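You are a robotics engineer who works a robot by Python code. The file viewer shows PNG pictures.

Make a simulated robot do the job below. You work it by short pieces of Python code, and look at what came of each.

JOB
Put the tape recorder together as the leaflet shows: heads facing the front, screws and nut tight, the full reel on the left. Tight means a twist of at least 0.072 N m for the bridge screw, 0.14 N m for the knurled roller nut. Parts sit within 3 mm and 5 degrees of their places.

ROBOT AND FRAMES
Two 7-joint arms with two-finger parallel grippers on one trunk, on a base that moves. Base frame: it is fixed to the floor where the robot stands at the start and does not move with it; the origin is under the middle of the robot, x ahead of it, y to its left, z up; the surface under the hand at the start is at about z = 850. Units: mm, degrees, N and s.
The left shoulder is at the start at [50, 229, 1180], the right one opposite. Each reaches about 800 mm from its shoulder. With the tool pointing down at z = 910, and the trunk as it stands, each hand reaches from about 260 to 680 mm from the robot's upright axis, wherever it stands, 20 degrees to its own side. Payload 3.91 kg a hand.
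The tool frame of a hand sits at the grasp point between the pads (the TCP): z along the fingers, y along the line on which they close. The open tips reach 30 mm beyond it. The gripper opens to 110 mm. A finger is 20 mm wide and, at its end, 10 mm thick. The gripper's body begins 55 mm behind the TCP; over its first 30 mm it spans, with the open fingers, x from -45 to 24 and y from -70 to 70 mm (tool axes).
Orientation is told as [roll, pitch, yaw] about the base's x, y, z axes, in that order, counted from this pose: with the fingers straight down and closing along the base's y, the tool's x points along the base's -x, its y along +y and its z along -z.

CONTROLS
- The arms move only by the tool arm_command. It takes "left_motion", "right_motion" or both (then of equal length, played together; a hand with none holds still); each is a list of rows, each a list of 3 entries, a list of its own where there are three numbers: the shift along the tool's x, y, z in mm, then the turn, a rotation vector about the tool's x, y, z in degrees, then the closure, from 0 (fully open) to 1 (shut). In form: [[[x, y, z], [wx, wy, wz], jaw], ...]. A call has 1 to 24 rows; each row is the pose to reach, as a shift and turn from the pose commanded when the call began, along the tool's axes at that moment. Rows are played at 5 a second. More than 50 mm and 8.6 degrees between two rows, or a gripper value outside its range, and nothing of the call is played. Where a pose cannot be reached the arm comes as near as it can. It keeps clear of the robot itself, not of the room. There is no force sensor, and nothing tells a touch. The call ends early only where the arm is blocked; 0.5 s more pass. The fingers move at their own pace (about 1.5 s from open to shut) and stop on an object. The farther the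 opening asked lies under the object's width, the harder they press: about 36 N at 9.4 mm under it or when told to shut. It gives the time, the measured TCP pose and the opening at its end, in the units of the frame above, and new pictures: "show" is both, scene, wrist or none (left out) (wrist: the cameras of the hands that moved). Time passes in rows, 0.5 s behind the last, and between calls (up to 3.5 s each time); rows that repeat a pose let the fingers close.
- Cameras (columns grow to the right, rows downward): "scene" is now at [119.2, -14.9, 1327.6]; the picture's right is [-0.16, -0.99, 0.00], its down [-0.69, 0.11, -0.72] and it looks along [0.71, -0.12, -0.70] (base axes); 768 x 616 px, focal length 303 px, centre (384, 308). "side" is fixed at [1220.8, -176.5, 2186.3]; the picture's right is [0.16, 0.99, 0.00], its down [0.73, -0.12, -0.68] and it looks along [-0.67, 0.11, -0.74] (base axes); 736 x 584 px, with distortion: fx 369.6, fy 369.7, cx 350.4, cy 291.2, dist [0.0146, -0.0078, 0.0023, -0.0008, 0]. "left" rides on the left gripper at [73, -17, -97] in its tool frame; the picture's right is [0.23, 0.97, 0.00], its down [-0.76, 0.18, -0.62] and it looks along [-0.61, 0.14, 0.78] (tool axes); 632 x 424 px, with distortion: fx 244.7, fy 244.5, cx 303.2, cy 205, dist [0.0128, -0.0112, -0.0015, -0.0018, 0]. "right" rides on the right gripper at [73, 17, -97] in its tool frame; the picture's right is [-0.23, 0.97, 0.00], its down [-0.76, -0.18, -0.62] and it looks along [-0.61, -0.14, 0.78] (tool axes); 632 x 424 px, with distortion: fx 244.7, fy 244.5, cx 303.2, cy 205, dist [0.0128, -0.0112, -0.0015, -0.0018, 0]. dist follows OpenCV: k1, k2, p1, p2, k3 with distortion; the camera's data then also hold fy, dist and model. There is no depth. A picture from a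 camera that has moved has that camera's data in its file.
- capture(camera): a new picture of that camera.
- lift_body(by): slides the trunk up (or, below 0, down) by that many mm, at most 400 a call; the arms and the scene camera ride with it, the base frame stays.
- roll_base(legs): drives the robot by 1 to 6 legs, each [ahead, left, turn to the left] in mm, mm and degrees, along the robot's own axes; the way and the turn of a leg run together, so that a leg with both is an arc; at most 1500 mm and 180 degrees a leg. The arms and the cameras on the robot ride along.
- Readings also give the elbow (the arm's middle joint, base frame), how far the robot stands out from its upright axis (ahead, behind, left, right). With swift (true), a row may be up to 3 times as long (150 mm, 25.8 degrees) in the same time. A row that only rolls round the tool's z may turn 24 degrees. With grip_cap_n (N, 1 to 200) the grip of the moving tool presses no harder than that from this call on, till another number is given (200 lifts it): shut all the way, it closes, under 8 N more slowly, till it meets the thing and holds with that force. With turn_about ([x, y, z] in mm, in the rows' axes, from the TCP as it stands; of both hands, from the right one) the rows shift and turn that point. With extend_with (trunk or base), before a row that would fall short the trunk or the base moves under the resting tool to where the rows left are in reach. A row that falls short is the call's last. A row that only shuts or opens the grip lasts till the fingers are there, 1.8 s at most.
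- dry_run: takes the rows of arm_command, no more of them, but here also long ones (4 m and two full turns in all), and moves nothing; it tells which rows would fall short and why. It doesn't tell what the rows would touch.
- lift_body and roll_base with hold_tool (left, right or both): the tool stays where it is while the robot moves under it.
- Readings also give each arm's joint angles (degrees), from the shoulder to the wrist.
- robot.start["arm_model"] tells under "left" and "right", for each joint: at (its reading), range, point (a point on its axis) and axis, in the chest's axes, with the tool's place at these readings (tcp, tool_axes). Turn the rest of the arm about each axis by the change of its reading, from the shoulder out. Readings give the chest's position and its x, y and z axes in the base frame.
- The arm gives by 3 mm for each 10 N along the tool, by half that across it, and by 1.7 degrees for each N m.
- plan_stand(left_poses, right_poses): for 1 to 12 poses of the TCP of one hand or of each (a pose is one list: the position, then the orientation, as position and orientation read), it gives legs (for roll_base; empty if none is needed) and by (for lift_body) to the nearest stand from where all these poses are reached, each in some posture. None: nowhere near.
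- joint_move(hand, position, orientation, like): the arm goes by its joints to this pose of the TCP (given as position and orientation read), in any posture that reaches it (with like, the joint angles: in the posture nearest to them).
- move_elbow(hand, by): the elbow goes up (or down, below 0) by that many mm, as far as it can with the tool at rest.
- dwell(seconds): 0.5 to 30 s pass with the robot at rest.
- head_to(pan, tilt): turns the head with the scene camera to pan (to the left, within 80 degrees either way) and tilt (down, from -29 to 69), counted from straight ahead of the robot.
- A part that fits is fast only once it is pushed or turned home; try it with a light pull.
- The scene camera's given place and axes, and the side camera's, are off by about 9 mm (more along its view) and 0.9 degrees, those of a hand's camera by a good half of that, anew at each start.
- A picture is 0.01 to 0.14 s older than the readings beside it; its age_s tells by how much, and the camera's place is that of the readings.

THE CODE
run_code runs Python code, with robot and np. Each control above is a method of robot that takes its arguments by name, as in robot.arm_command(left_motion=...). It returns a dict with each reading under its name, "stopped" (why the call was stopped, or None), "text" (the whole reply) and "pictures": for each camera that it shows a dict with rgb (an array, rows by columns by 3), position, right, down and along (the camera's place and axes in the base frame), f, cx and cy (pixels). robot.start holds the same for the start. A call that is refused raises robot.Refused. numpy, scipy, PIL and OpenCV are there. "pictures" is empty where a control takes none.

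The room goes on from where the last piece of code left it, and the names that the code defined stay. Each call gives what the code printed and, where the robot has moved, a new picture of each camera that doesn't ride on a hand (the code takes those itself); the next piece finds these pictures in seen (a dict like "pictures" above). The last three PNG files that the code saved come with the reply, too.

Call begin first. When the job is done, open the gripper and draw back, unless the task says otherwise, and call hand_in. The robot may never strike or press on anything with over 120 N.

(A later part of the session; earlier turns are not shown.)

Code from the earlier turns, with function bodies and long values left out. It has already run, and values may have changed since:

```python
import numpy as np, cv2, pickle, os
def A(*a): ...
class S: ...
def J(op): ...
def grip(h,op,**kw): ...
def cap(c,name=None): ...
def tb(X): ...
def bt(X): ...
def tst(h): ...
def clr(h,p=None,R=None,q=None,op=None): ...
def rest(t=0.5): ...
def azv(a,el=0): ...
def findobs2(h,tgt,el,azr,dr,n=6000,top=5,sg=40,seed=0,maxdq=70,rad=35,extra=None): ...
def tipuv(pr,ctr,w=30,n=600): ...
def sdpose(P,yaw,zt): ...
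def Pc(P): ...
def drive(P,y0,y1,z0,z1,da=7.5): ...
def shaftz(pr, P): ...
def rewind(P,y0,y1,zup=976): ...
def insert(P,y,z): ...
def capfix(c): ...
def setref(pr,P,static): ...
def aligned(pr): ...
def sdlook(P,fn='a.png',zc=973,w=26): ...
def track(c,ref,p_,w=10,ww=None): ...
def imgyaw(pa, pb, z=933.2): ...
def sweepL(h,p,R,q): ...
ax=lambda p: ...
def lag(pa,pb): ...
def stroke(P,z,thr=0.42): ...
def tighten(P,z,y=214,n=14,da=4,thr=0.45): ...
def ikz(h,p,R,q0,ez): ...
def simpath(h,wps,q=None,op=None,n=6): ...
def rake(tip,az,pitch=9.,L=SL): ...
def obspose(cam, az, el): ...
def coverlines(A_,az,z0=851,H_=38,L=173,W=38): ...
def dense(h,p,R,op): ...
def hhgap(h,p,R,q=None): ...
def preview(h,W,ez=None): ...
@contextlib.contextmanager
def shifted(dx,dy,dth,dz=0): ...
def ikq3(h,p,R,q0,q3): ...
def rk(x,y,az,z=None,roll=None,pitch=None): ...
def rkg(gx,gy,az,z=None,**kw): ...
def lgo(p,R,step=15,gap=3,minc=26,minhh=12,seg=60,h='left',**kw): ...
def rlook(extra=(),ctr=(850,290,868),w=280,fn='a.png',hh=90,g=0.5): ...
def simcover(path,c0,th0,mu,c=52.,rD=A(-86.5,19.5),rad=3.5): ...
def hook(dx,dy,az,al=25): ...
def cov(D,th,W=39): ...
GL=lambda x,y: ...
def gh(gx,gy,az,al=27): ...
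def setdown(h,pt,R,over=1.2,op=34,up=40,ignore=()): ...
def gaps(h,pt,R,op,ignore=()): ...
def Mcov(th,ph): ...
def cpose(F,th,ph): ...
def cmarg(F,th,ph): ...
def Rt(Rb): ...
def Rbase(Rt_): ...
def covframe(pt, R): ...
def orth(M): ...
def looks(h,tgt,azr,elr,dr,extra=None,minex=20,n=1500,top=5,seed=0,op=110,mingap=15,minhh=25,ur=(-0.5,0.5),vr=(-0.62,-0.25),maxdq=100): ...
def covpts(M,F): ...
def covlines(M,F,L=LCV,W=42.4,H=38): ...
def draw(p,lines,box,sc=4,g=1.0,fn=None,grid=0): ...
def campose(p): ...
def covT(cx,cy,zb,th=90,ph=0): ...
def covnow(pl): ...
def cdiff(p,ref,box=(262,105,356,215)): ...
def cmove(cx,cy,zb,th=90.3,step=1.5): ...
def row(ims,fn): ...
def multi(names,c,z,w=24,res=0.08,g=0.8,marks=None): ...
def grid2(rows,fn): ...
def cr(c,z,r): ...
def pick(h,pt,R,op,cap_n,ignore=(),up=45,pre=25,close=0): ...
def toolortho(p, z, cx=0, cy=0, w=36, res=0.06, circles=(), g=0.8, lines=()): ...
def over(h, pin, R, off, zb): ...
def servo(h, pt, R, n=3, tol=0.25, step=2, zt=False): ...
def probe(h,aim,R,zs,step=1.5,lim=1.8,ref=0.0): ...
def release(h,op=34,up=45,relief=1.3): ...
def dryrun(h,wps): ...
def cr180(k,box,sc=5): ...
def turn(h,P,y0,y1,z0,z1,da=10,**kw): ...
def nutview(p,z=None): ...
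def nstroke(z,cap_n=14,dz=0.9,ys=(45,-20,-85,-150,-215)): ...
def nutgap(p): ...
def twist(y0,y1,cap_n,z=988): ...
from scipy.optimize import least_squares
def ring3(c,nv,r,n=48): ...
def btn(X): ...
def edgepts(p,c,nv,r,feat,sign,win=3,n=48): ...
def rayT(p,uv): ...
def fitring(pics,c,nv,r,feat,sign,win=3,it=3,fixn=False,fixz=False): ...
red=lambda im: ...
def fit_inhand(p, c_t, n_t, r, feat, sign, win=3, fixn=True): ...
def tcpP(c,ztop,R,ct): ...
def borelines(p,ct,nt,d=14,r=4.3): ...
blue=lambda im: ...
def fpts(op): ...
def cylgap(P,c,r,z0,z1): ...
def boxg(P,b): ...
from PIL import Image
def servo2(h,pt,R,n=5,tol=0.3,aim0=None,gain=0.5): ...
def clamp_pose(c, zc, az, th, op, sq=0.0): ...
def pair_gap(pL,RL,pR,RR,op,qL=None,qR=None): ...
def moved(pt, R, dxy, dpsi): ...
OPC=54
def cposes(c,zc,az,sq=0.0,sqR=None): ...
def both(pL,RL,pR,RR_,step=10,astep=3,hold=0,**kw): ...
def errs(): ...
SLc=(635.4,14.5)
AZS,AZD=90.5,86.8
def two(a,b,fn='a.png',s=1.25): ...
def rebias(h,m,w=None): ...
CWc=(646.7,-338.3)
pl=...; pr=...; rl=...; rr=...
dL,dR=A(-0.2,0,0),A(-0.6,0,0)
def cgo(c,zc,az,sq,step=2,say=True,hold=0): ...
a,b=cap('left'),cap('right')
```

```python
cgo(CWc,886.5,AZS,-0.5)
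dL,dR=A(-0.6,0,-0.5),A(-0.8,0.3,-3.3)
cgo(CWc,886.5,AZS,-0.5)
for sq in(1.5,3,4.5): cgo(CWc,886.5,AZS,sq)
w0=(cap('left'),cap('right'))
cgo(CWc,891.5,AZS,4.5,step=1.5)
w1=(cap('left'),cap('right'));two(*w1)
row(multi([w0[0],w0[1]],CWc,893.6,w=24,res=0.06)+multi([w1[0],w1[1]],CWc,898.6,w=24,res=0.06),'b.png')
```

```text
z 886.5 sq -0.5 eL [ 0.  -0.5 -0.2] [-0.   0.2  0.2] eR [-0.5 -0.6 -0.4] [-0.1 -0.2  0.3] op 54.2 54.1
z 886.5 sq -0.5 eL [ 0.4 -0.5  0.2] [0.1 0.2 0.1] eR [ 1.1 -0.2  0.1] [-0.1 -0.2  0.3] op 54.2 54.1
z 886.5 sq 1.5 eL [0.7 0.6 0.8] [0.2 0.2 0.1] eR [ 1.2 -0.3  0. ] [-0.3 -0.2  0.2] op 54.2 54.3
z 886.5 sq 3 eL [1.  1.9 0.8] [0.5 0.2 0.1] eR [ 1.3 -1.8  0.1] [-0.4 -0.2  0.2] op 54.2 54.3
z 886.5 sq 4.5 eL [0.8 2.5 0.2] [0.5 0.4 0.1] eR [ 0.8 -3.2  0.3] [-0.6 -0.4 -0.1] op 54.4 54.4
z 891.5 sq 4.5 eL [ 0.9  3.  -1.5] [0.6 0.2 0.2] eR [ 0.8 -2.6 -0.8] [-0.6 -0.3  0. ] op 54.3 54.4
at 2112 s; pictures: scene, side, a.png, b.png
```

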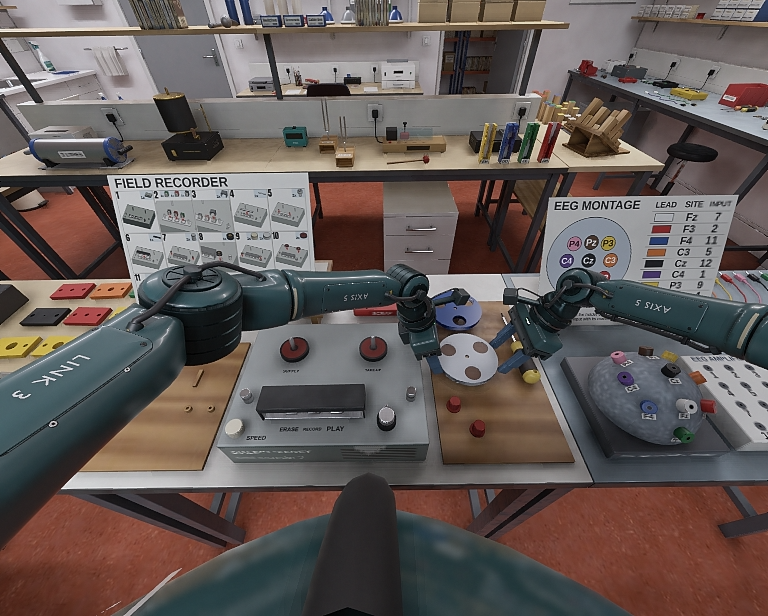

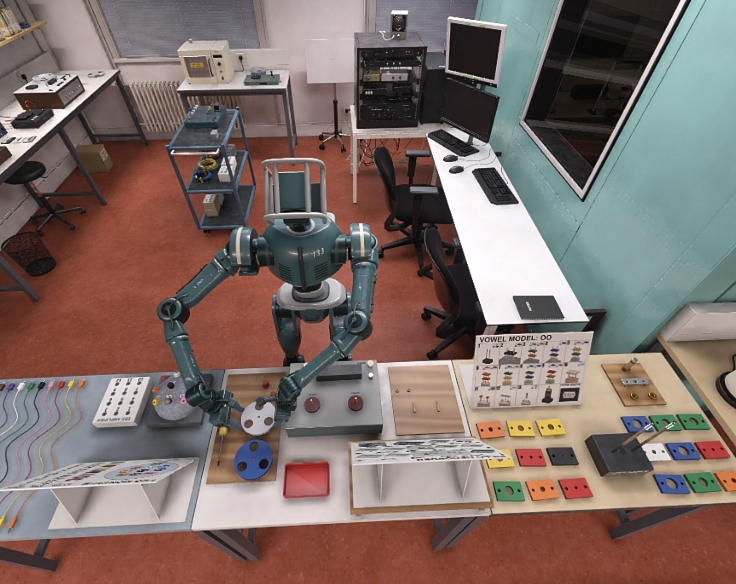

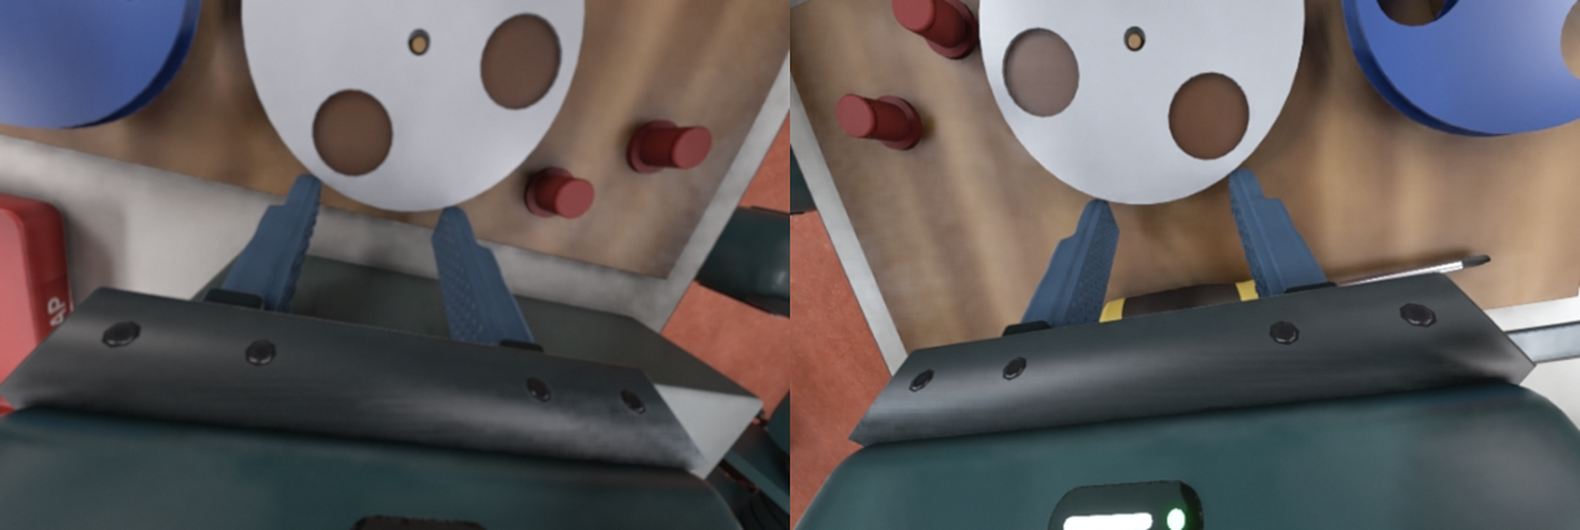

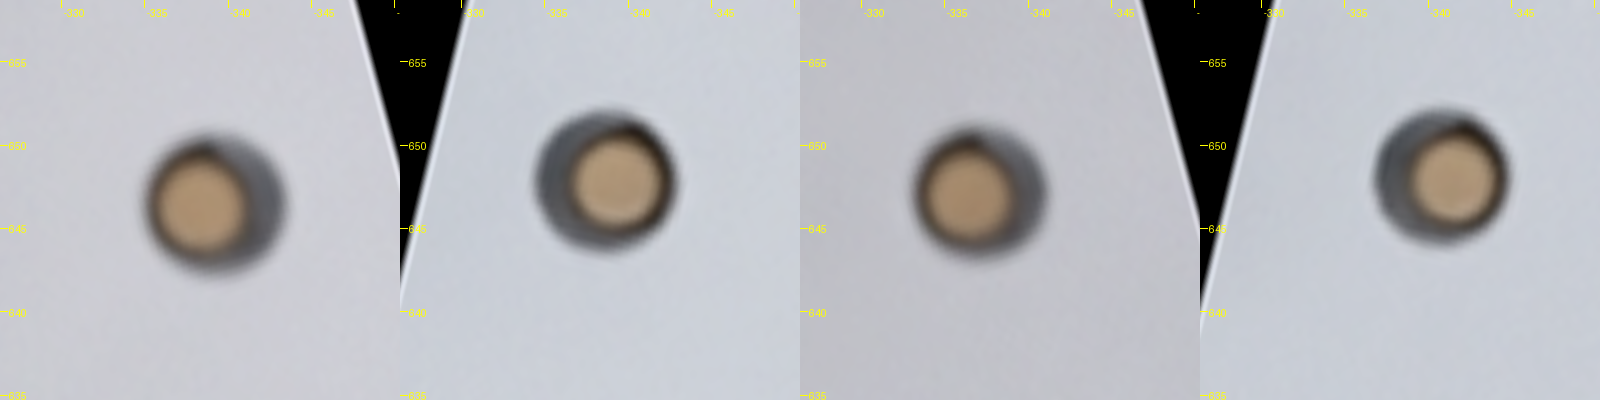

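```python
def bore(p,c,z,r=4.2):
    # centre of the dark bore in the plane z
    g=lambda im:im.mean(2)
    x=np.array([c[0],c[1],z],float)
    for k in range(3):
        C,D=rayT(p,edgepts(p,x,A(0,0,1),r,g,1,2.0 if k==0 else 1.0,n=36));t=(z-C[2])/D[:,2];P=(C+D*t[:,None])[:,:2]
        s=least_squares(lambda v:np.linalg.norm(P-v[:2],axis=1)-v[2],[x[0],x[1],r],loss='soft_l1',f_scale=0.2);x[:2]=s.x[:2]
    return x,C,s.x[2]
def tri2(a,b):
    (x1,C1,_),(x2,C2,_)=a,b;d1=(x1-C1)/(x1-C1)[2];d2=(x2-C2)/(x2-C2)[2];dz=(x2[1]-x1[1])/(d1[1]-d2[1]);return x1+d1*dz,x2+d2*dz
for w in(w0,w1):
    a,b=bore(w[0],(646.5,-339),893.6),bore(w[1],(647.7,-338.7),893.6);print(np.round(a[0],2),np.round(b[0],2),round(a[2],2),round(b[2],2),np.round(tri2(a,b),2))
for z in(890,888.5,887,885.5,884.5,883.5):
    cgo(CWc,z,AZS,4.5,step=1.5)
w2=(cap('left'),cap('right'));two(*w2)
a,b=bore(w2[0],(646.5,-339),893.6),bore(w2[1],(647.7,-338.7),893.6);print(np.round(tri2(a,b),2))
```

```text
[ 646.41 -339.16  893.6 ] [ 647.81 -338.64  893.6 ] 4.19 4.21 [[ 646.5  -338.94  894.31]
 [ 647.9  -338.94  894.31]]
[ 646.5  -338.57  893.6 ] [ 647.47 -338.67  893.6 ] 4.15 4.18 [[ 646.48 -338.62  893.47]
 [ 647.45 -338.62  893.47]]
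z 890 sq 4.5 eL [ 1.8  2.6 -1.1] [0.6 0.2 0.2] eR [ 1.2 -3.   1.1] [-0.6 -0.3  0. ] op 54.3 54.4
z 888.5 sq 4.5 eL [ 0.8  1.9 -0.1] [0.6 0.2 0.2] eR [ 0.5 -3.8  0.6] [-0.5 -0.1  0.1] op 54.3 54.4
z 887 sq 4.5 eL [ 1.1  3.3 -1.2] [0.6 0.2 0.2] eR [ 1.9 -3.2  0.8] [-0.6 -0.3 -0.1] op 54.3 54.4
z 885.5 sq 4.5 eL [ 1.9  2.5 -0.3] [0.6 0.2 0.2] eR [ 1.1 -3.7  0.9] [-0.6 -0.2  0.1] op 54.3 54.4
z 884.5 sq 4.5 eL [ 0.8  2.1 -0.4] [0.6 0.2 0.2] eR [ 0.9 -2.   1.1] [-0.5 -0.2  0.1] op 54.0 54.3
z 883.5 sq 4.5 eL [0.5 2.2 0.1] [0.3 0.2 0.3] eR [ 1.  -2.7  0.6] [-0.5 -0.2 -0. ] op 54.2 54.3
[[ 646.1  -339.42  894.38]
 [ 647.13 -339.42  894.38]]
at 2119 s; pictures: scene, side, a.png
```

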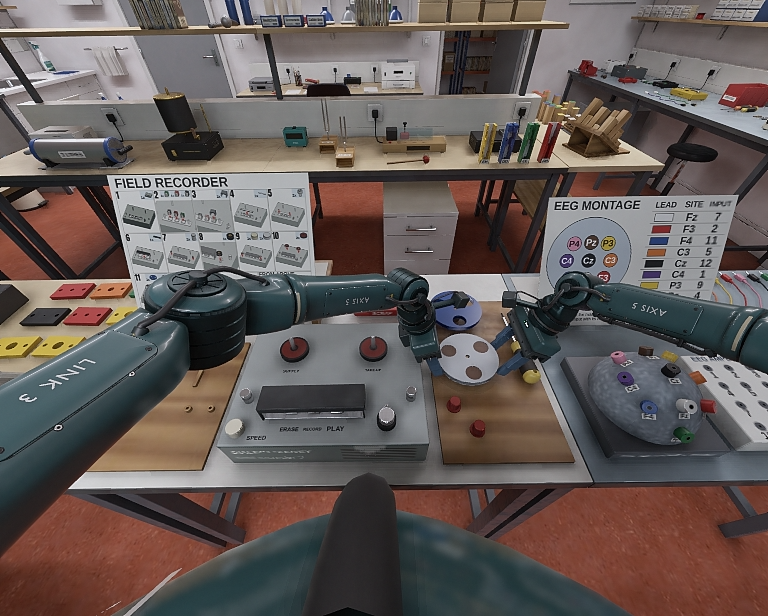

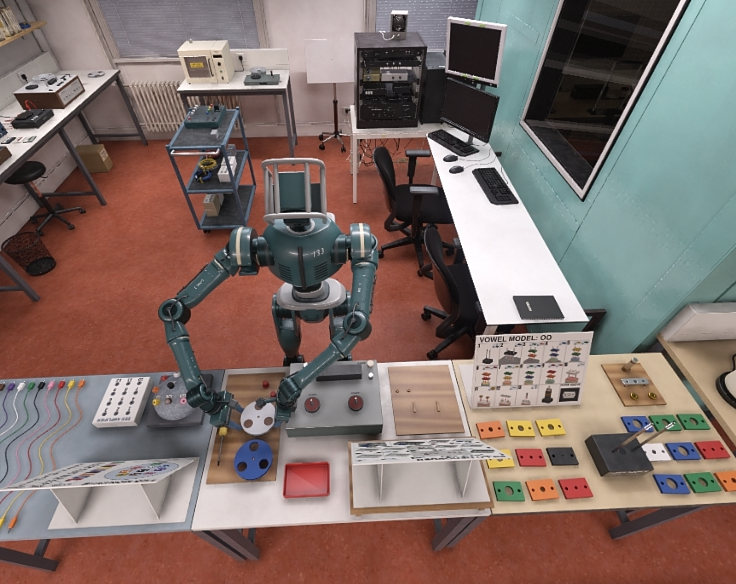

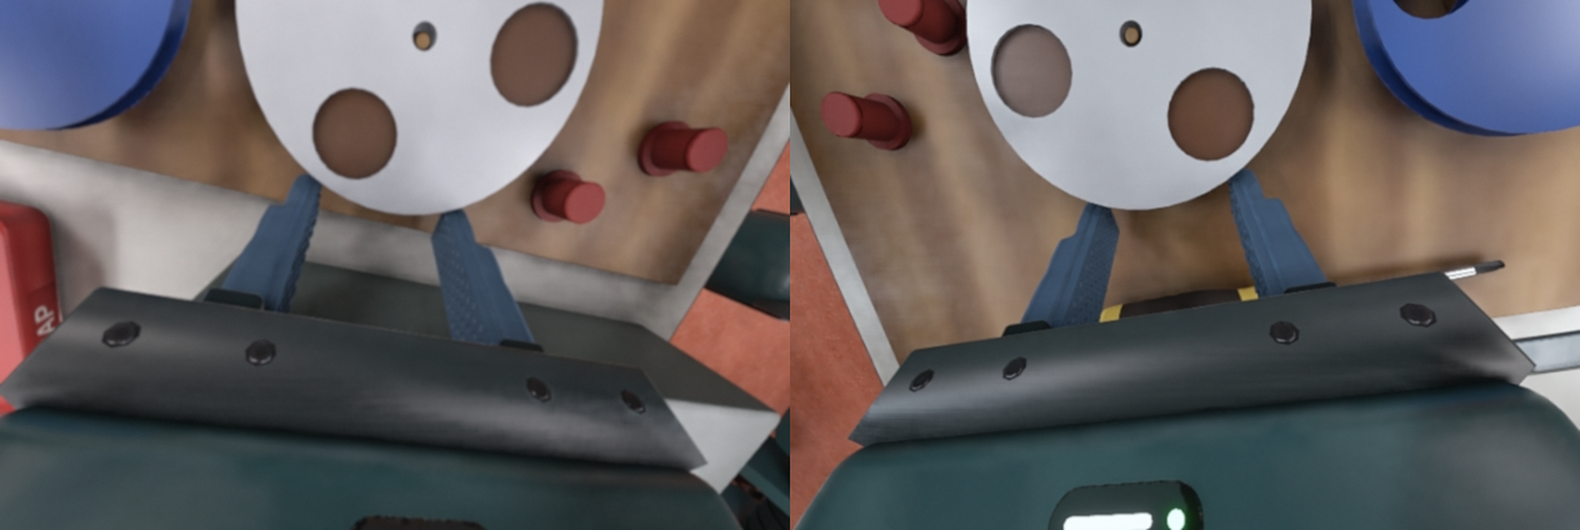

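```python
cgo(CWc,885.5,AZS,-2.5)
grip('left',109,quiet=True);grip('right',109,quiet=True);rest()
OPC=102
CWc=(646.7,-338.8)
dL,dR=A(-1.2,0,-0.3),A(-0.3,0.3,-1.5)
pl,rl,pr,rr=cposes(CWc,885.5,AZS,0);print(pair_gap(pl,rl,pr,rr,109),gaps('left',pl,rl,109),gaps('right',pr,rr,109))
cgo(CWc,885.5,AZS,-10,step=4);cgo(CWc,885.5,AZS,-3,step=3)
a,b=cap('left'),cap('right');two(a,b)
row(multi([a,b],CWc,893.6,w=160,res=0.2),'b.png')
```

```text
z 885.5 sq -2.5 eL [ 1.3  0.6 -0.2] [0.1 0.2 0.1] eR [ 0.9 -1.  -0.1] [-0.2 -0.1  0.1] op 54.2 53.9
5.0 {'boardR': 20.7, 'deck': 13.3, 'wreel': 0.0, 'breel': 12.8, 'cap1': 12.9} {'boardR': 18.7, 'wreel': 0.0, 'breel': 11.3}
z 885.5 sq -10 eL [ 0.  -0.4  0.2] [0.1 0.2 0.1] eR [ 0.8 -0.9  1.8] [-0.2 -0.1  0.1] op 108.4 108.5
z 885.5 sq -3 eL [-0.6 -0.2  0. ] [0.1 0.2 0.1] eR [ 1.  -0.5  1.5] [-0.2 -0.1  0.1] op 108.4 108.5
at 2127 s; pictures: scene, side, a.png, b.png
```

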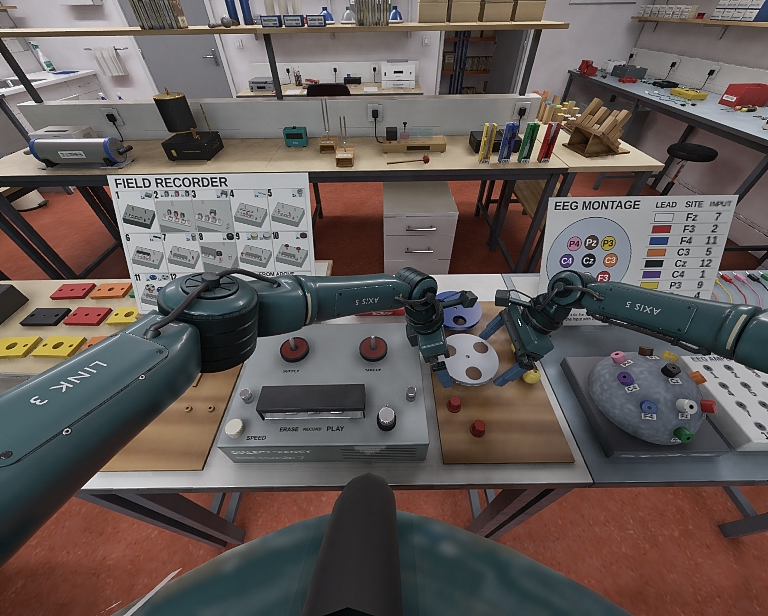

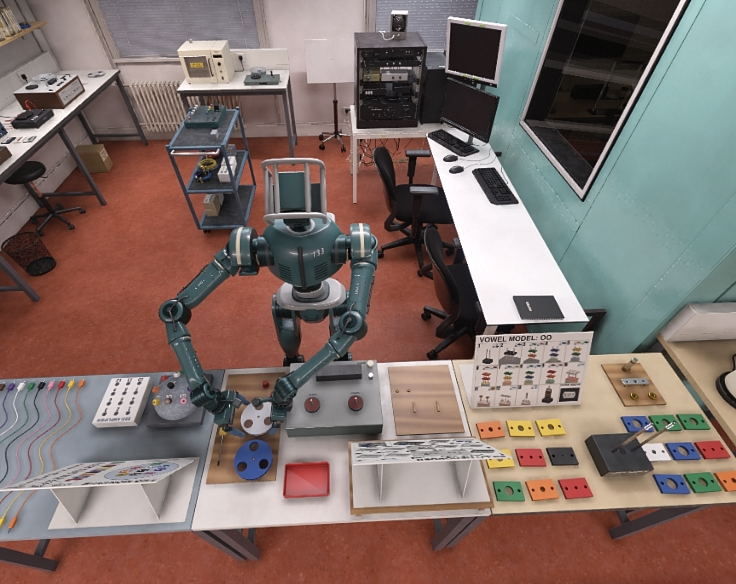

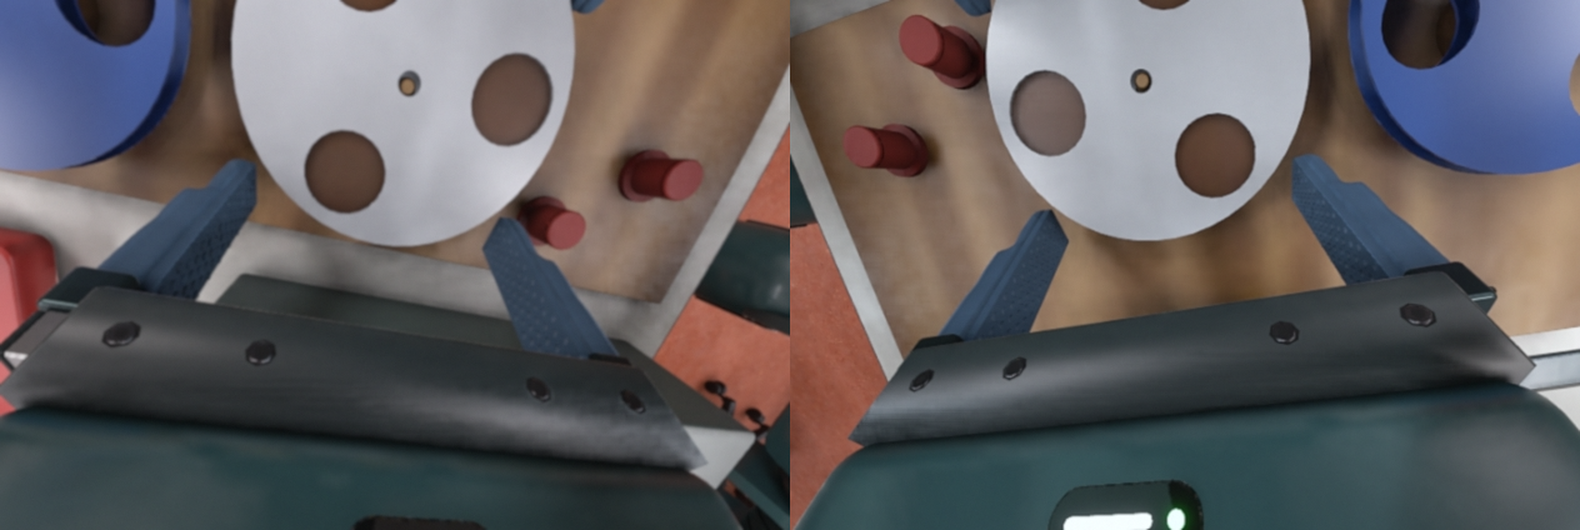

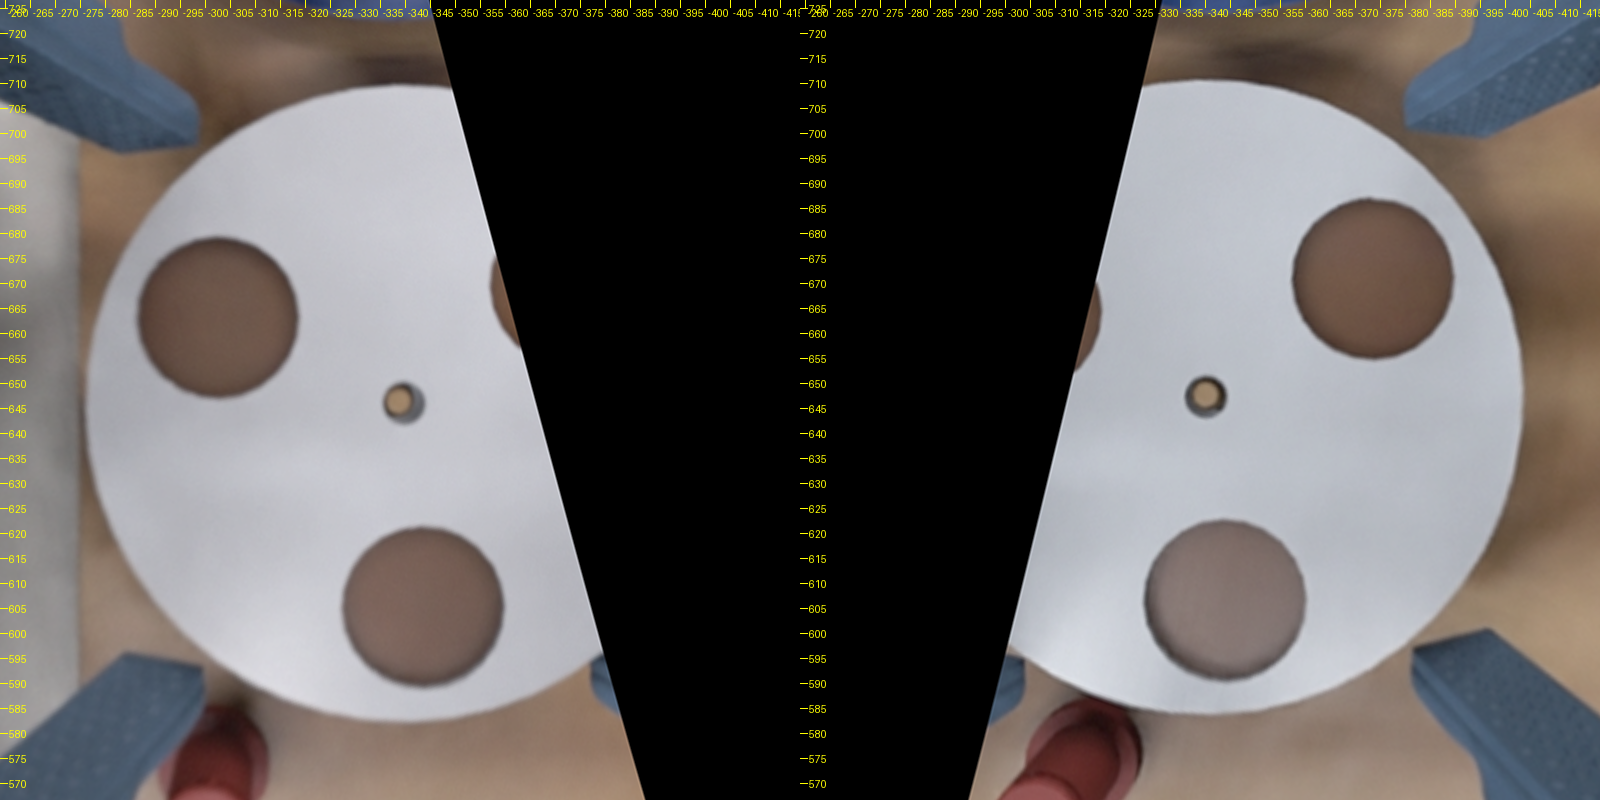

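```python
dL,dR=A(-0.8,0,-0.3),A(-0.7,0.3,-2.7)
cgo(CWc,885.5,AZS,1.0,step=2)
def jaws(opL,opR,capn=None,n=3):
    S.jaw['left'],S.jaw['right']=J(opL) if opL>0 else 1.0,J(opR) if opR>0 else 1.0
    kw={} if capn is None else {'grip_cap_n':capn}
    both(tb(S.cp['left']),S.cR['left'],tb(S.cp['right']),S.cR['right'],hold=n,**kw);rest();return errs()
jaws(85,85,12,n=5)
w0=(cap('left'),cap('right'))
def reelpos(w,c,z):
    a,b=bore(w[0],c,z),bore(w[1],c,z);t=tri2(a,b);print('bore L',np.round(a[0],2),'R',np.round(b[0],2),'tri',np.round(t[0],2),np.round(t[1],2));return t
reelpos(w0,(647,-339),893.6)
cgo(CWc,889,AZS,1.0,step=1.2)
w1=(cap('left'),cap('right'));two(*w1);reelpos(w1,(647,-339),895.5)
row(multi([w0[0],w0[1]],CWc,893.6,w=24,res=0.06)+multi([w1[0],w1[1]],CWc,897.1,w=24,res=0.06),'b.png')
```

```text
z 885.5 sq 1.0 eL [-0.2  0.5 -0.4] [0.1 0.2 0.3] eR [ 1.6 -1.2  0.5] [-0.2 -0.1  0.1] op 108.4 108.5
eL [2.1 3.  0.3] [0.5 0.3 0.1] eR [ 1.7 -4.6 -0.3] [-0.4 -0.1  0.1] op 92.6 89.0
bore L [ 646.3  -338.54  893.6 ] R [ 647.23 -338.96  893.6 ] tri [ 646.2  -338.69  892.77] [ 647.13 -338.69  892.77]
z 889 sq 1.0 eL [ 0.8  3.4 -0.9] [0.8 0.2 0.3] eR [ 1.4 -5.3  0.3] [-0.6 -0.1 -0.1] op 92.6 88.0
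bore L [ 646.81 -338.2   895.5 ] R [ 647.64 -338.54  895.5 ] tri [ 646.73 -338.32  894.84] [ 647.56 -338.32  894.84]
at 2133 s; pictures: scene, side, a.png, b.png
```

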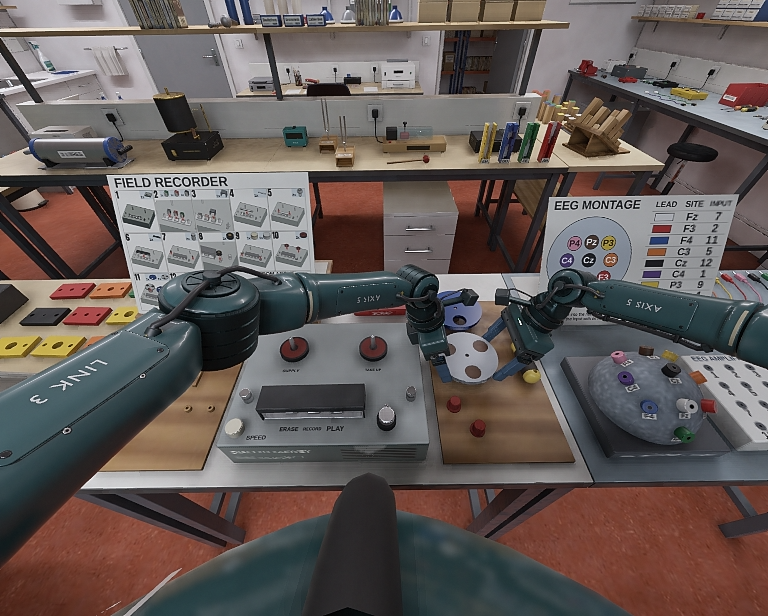

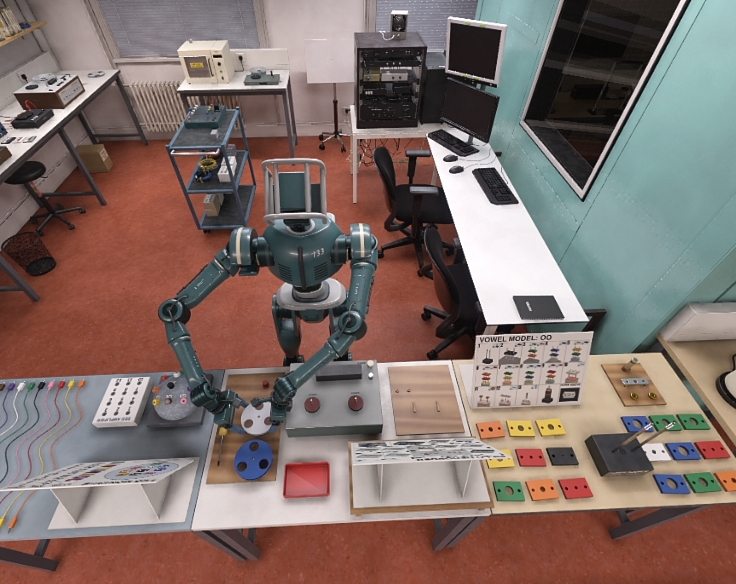

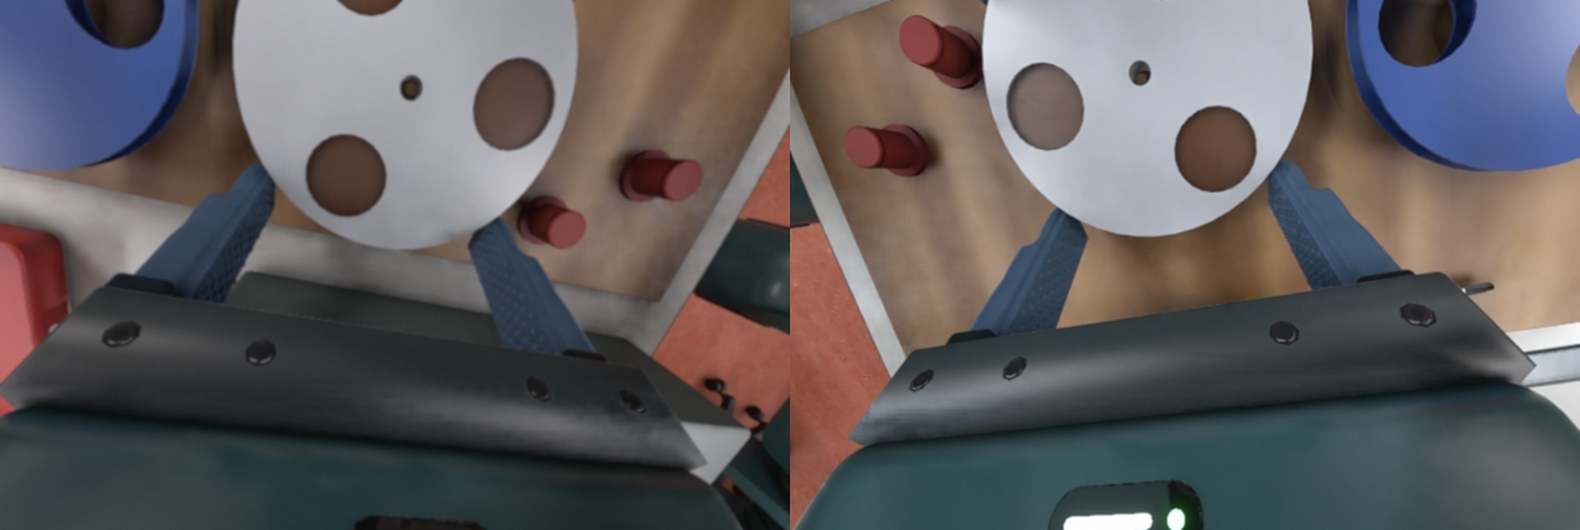

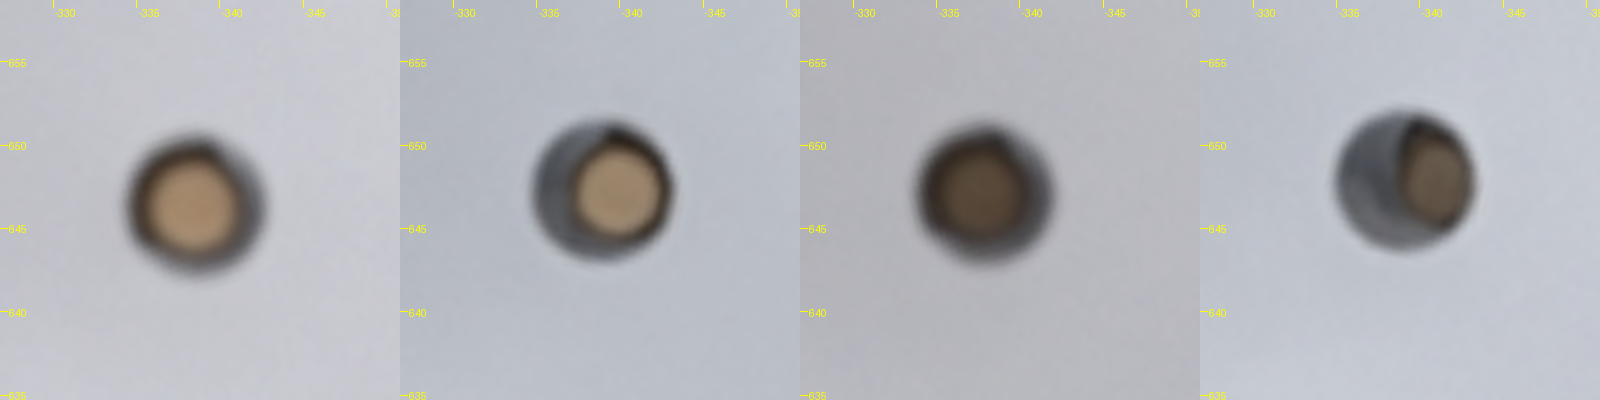

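```python
for z in(887,885.5,884,882.5,881.5):
    cgo(CWc,z,AZS,1.0,step=1.5)
w2=(cap('left'),cap('right'));two(*w2);reelpos(w2,(647,-339),893.6)
def zoom(p,box,s=5): 
    return Image.fromarray((255*(p['rgb']/255.)**0.75).astype(np.uint8)).crop(box).resize(((box[2]-box[0])*s,(box[3]-box[1])*s),Image.BICUBIC)
row([zoom(w0[1],(190,140,270,220)),zoom(w2[1],(190,140,270,220)),zoom(w0[1],(360,105,440,185)),zoom(w2[1],(360,105,440,185))],'b.png')
```

```text
z 887 sq 1.0 eL [ 0.4  3.1 -2.5] [0.6 0.1 0.1] eR [ 2.  -5.8 -0.3] [-0.6 -0.1 -0.2] op 92.5 87.7
z 885.5 sq 1.0 eL [ 1.6  3.7 -0.8] [0.5 0.2 0.2] eR [ 0.3 -5.1  0.4] [-0.5 -0.2 -0.1] op 92.4 87.6
z 884 sq 1.0 eL [1.7 3.7 0.7] [0.2 0.2 0.2] eR [ 0.3 -5.2  1.8] [-0.4 -0.2 -0.1] op 92.4 87.6
z 882.5 sq 1.0 eL [1.8 3.9 2.1] [0.1 0.2 0.2] eR [ 0.3 -5.2  3.3] [-0.4 -0.2 -0.1] op 92.3 87.6
z 881.5 sq 1.0 eL [1.8 3.9 3. ] [0.4 0.1 0.2] eR [ 0.6 -5.2  2.9] [-0.3 -0.3 -0.2] op 92.2 87.4
bore L [ 646.31 -338.2   893.6 ] R [ 647.41 -338.06  893.6 ] tri [ 646.34 -338.15  893.88] [ 647.44 -338.15  893.88]
at 2139 s; pictures: scene, side, a.png, b.png
```

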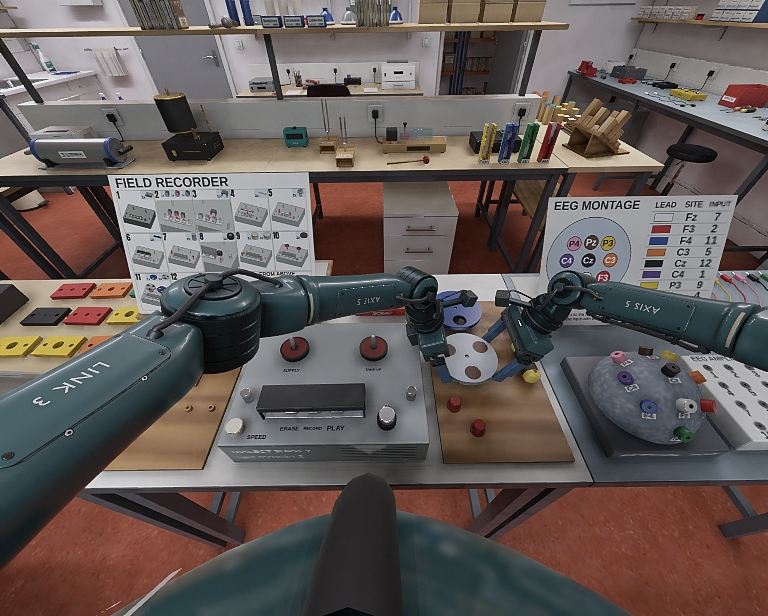

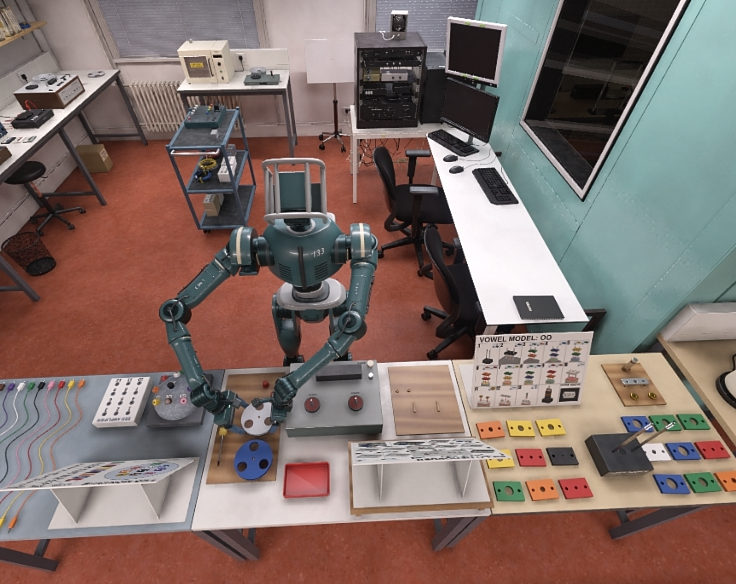

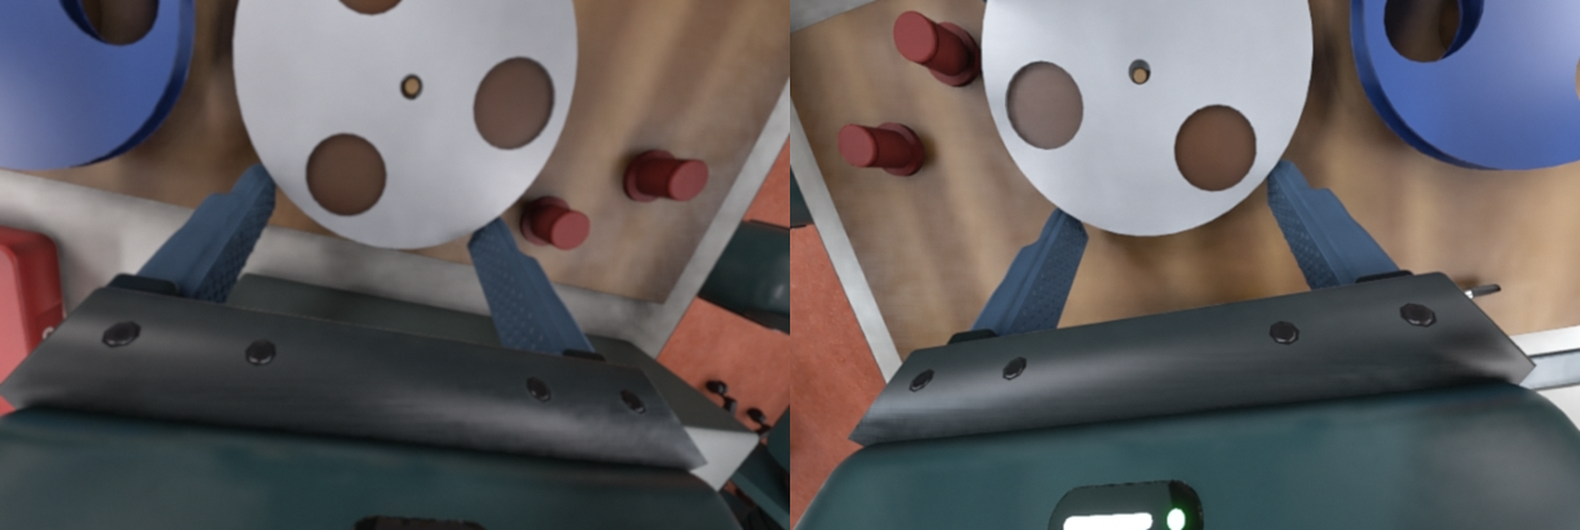

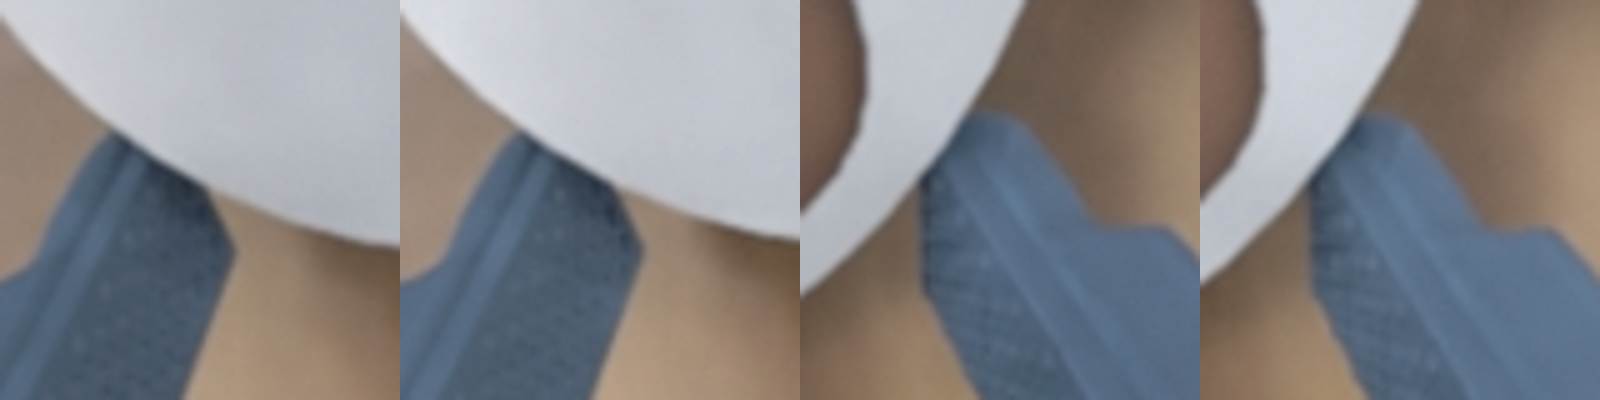

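```python
for z in(886,890,894,899,906):
    cgo(CWc,z,AZS,1.0,step=1.5)
    w=(cap('left'),cap('right'));t=reelpos(w,(647,-338.5),z+8)
two(*w)
```

```text
z 886 sq 1.0 eL [ 2.1  3.6 -1.7] [0.7 0.2 0.1] eR [ 0.5 -5.5 -0.3] [-0.7 -0.1 -0.2] op 92.2 87.4
bore L [ 646.95 -338.29  894.  ] R [ 647.65 -338.13  894.  ] tri [ 646.99 -338.23  894.32] [ 647.69 -338.23  894.32]
z 890 sq 1.0 eL [ 1.8  4.1 -0.9] [0.9 0.1 0.2] eR [ 2.1 -4.7  0.3] [-0.7 -0.1 -0.1] op 92.0 87.3
bore L [ 647.19 -337.92  898.  ] R [ 648.21 -337.86  898.  ] tri [ 647.2  -337.9   898.12] [ 648.22 -337.9   898.12]
z 894 sq 1.0 eL [ 1.2  3.6 -2.5] [0.9 0.1 0.2] eR [ 0.5 -6.8  0.2] [-0.7 -0.1 -0.1] op 92.0 87.3
bore L [ 646.6 -337.7  902. ] R [ 647.49 -338.24  902.  ] tri [ 646.47 -337.9   900.97] [ 647.36 -337.9   900.97]
z 899 sq 1.0 eL [ 2.5  4.  -2.1] [1.  0.2 0.2] eR [ 2.7 -6.2 -1.1] [-0.7 -0.1 -0.2] op 91.9 87.3
bore L [ 646.97 -337.78  907.  ] R [ 648.64 -338.15  907.  ] tri [ 646.88 -337.91  906.29] [ 648.55 -337.91  906.29]
z 906 sq 1.0 eL [ 2.2  4.  -0.6] [0.8 0.2 0.2] eR [ 1.3 -5.7 -0.3] [-0.7 -0.  -0.1] op 91.8 87.3
bore L [ 647.12 -338.42  914.  ] R [ 647.96 -337.79  914.  ] tri [ 647.27 -338.19  915.2 ] [ 648.11 -338.19  915.2 ]
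at 2147 s; pictures: scene, side, a.png
```

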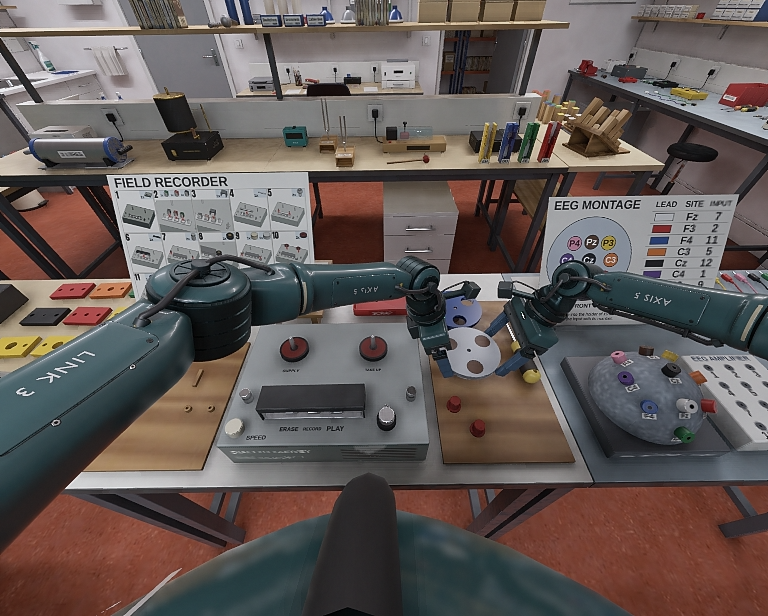

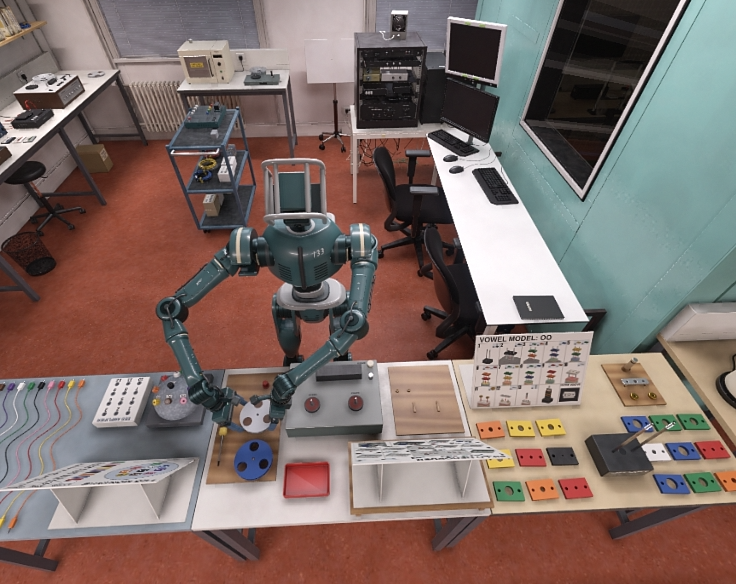

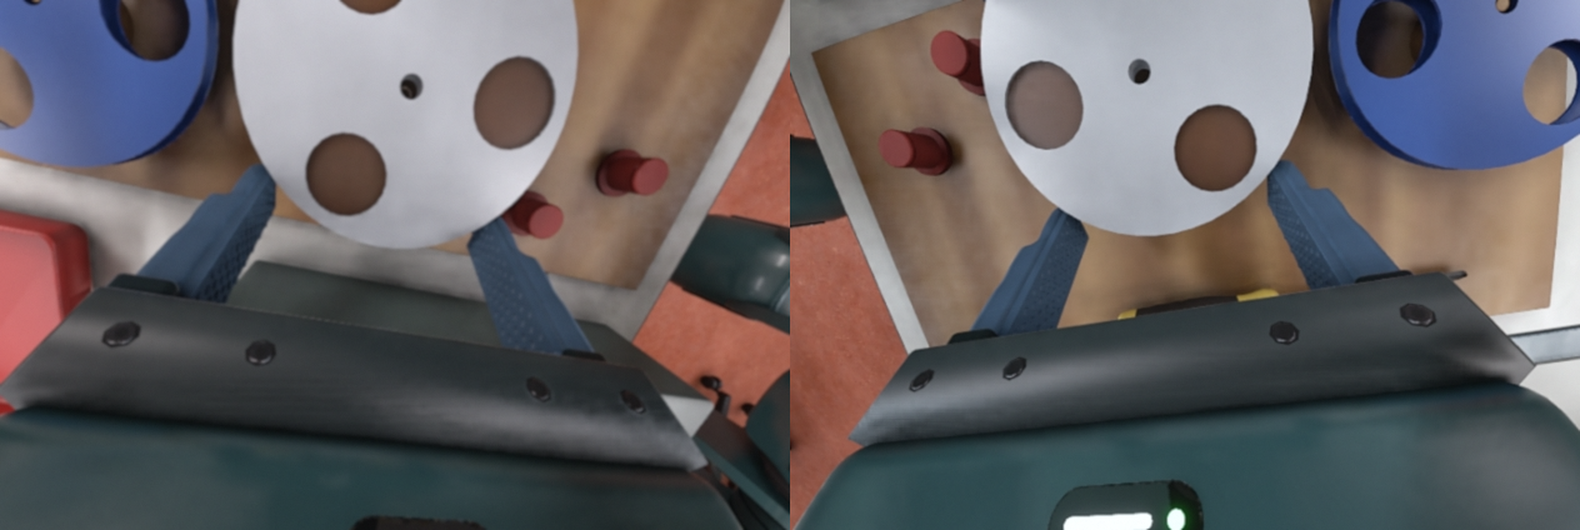

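```python
for z in(950,1003): cgo(CWc,z,AZS,1.0,step=5)
w=(cap('left'),cap('right'));t=reelpos(w,(647.5,-338.3),1011)
c0,c1=A(*CWc),A(634.1,14.3)
for f in(0.25,0.5):
    c=c0+(c1-c0)*f;cgo(c,1003,AZS+(AZD-AZS)*f,1.0,step=7)
    w=(cap('left'),cap('right'));t=reelpos(w,c+A(0.8,0.6),1011)
two(*w)
```

```text
z 950 sq 1.0 eL [ 1.3  4.9 -1.5] [0.7 0.2 0.2] eR [ 0.5 -5.8  1. ] [-0.7 -0.  -0.1] op 92.0 87.3
z 1003 sq 1.0 eL [ 1.9  5.2 -2.3] [0.8 0.2 0.2] eR [ 1.  -4.1  0.3] [-0.7 -0.1 -0.4] op 91.9 87.1
bore L [ 647.14 -337.08 1011.  ] R [ 648.31 -337.51 1011.  ] tri [ 647.04 -337.24 1010.18] [ 648.2  -337.24 1010.18]
z 1003 sq 1.0 eL [ 0.6  4.6 -1.3] [0.7 0.2 0.6] eR [ 0.2 -6.  -1.9] [-0.8  0.2  0.2] op 91.7 87.1
bore L [ 643.65 -249.36 1011.  ] R [ 644.62 -250.74 1011.  ] tri [ 643.31 -249.86 1008.36] [ 644.29 -249.86 1008.36]
z 1003 sq 1.0 eL [ 0.1  4.  -0.9] [0.7 0.2 0.2] eR [-0.5 -5.1 -1.2] [-0.9  0.1 -0.2] op 91.7 87.1
bore L [ 639.54 -161.61 1011.  ] R [ 640.72 -161.62 1011.  ] tri [ 639.54 -161.61 1010.99] [ 640.72 -161.61 1010.99]
at 2160 s; pictures: scene, side, a.png
```

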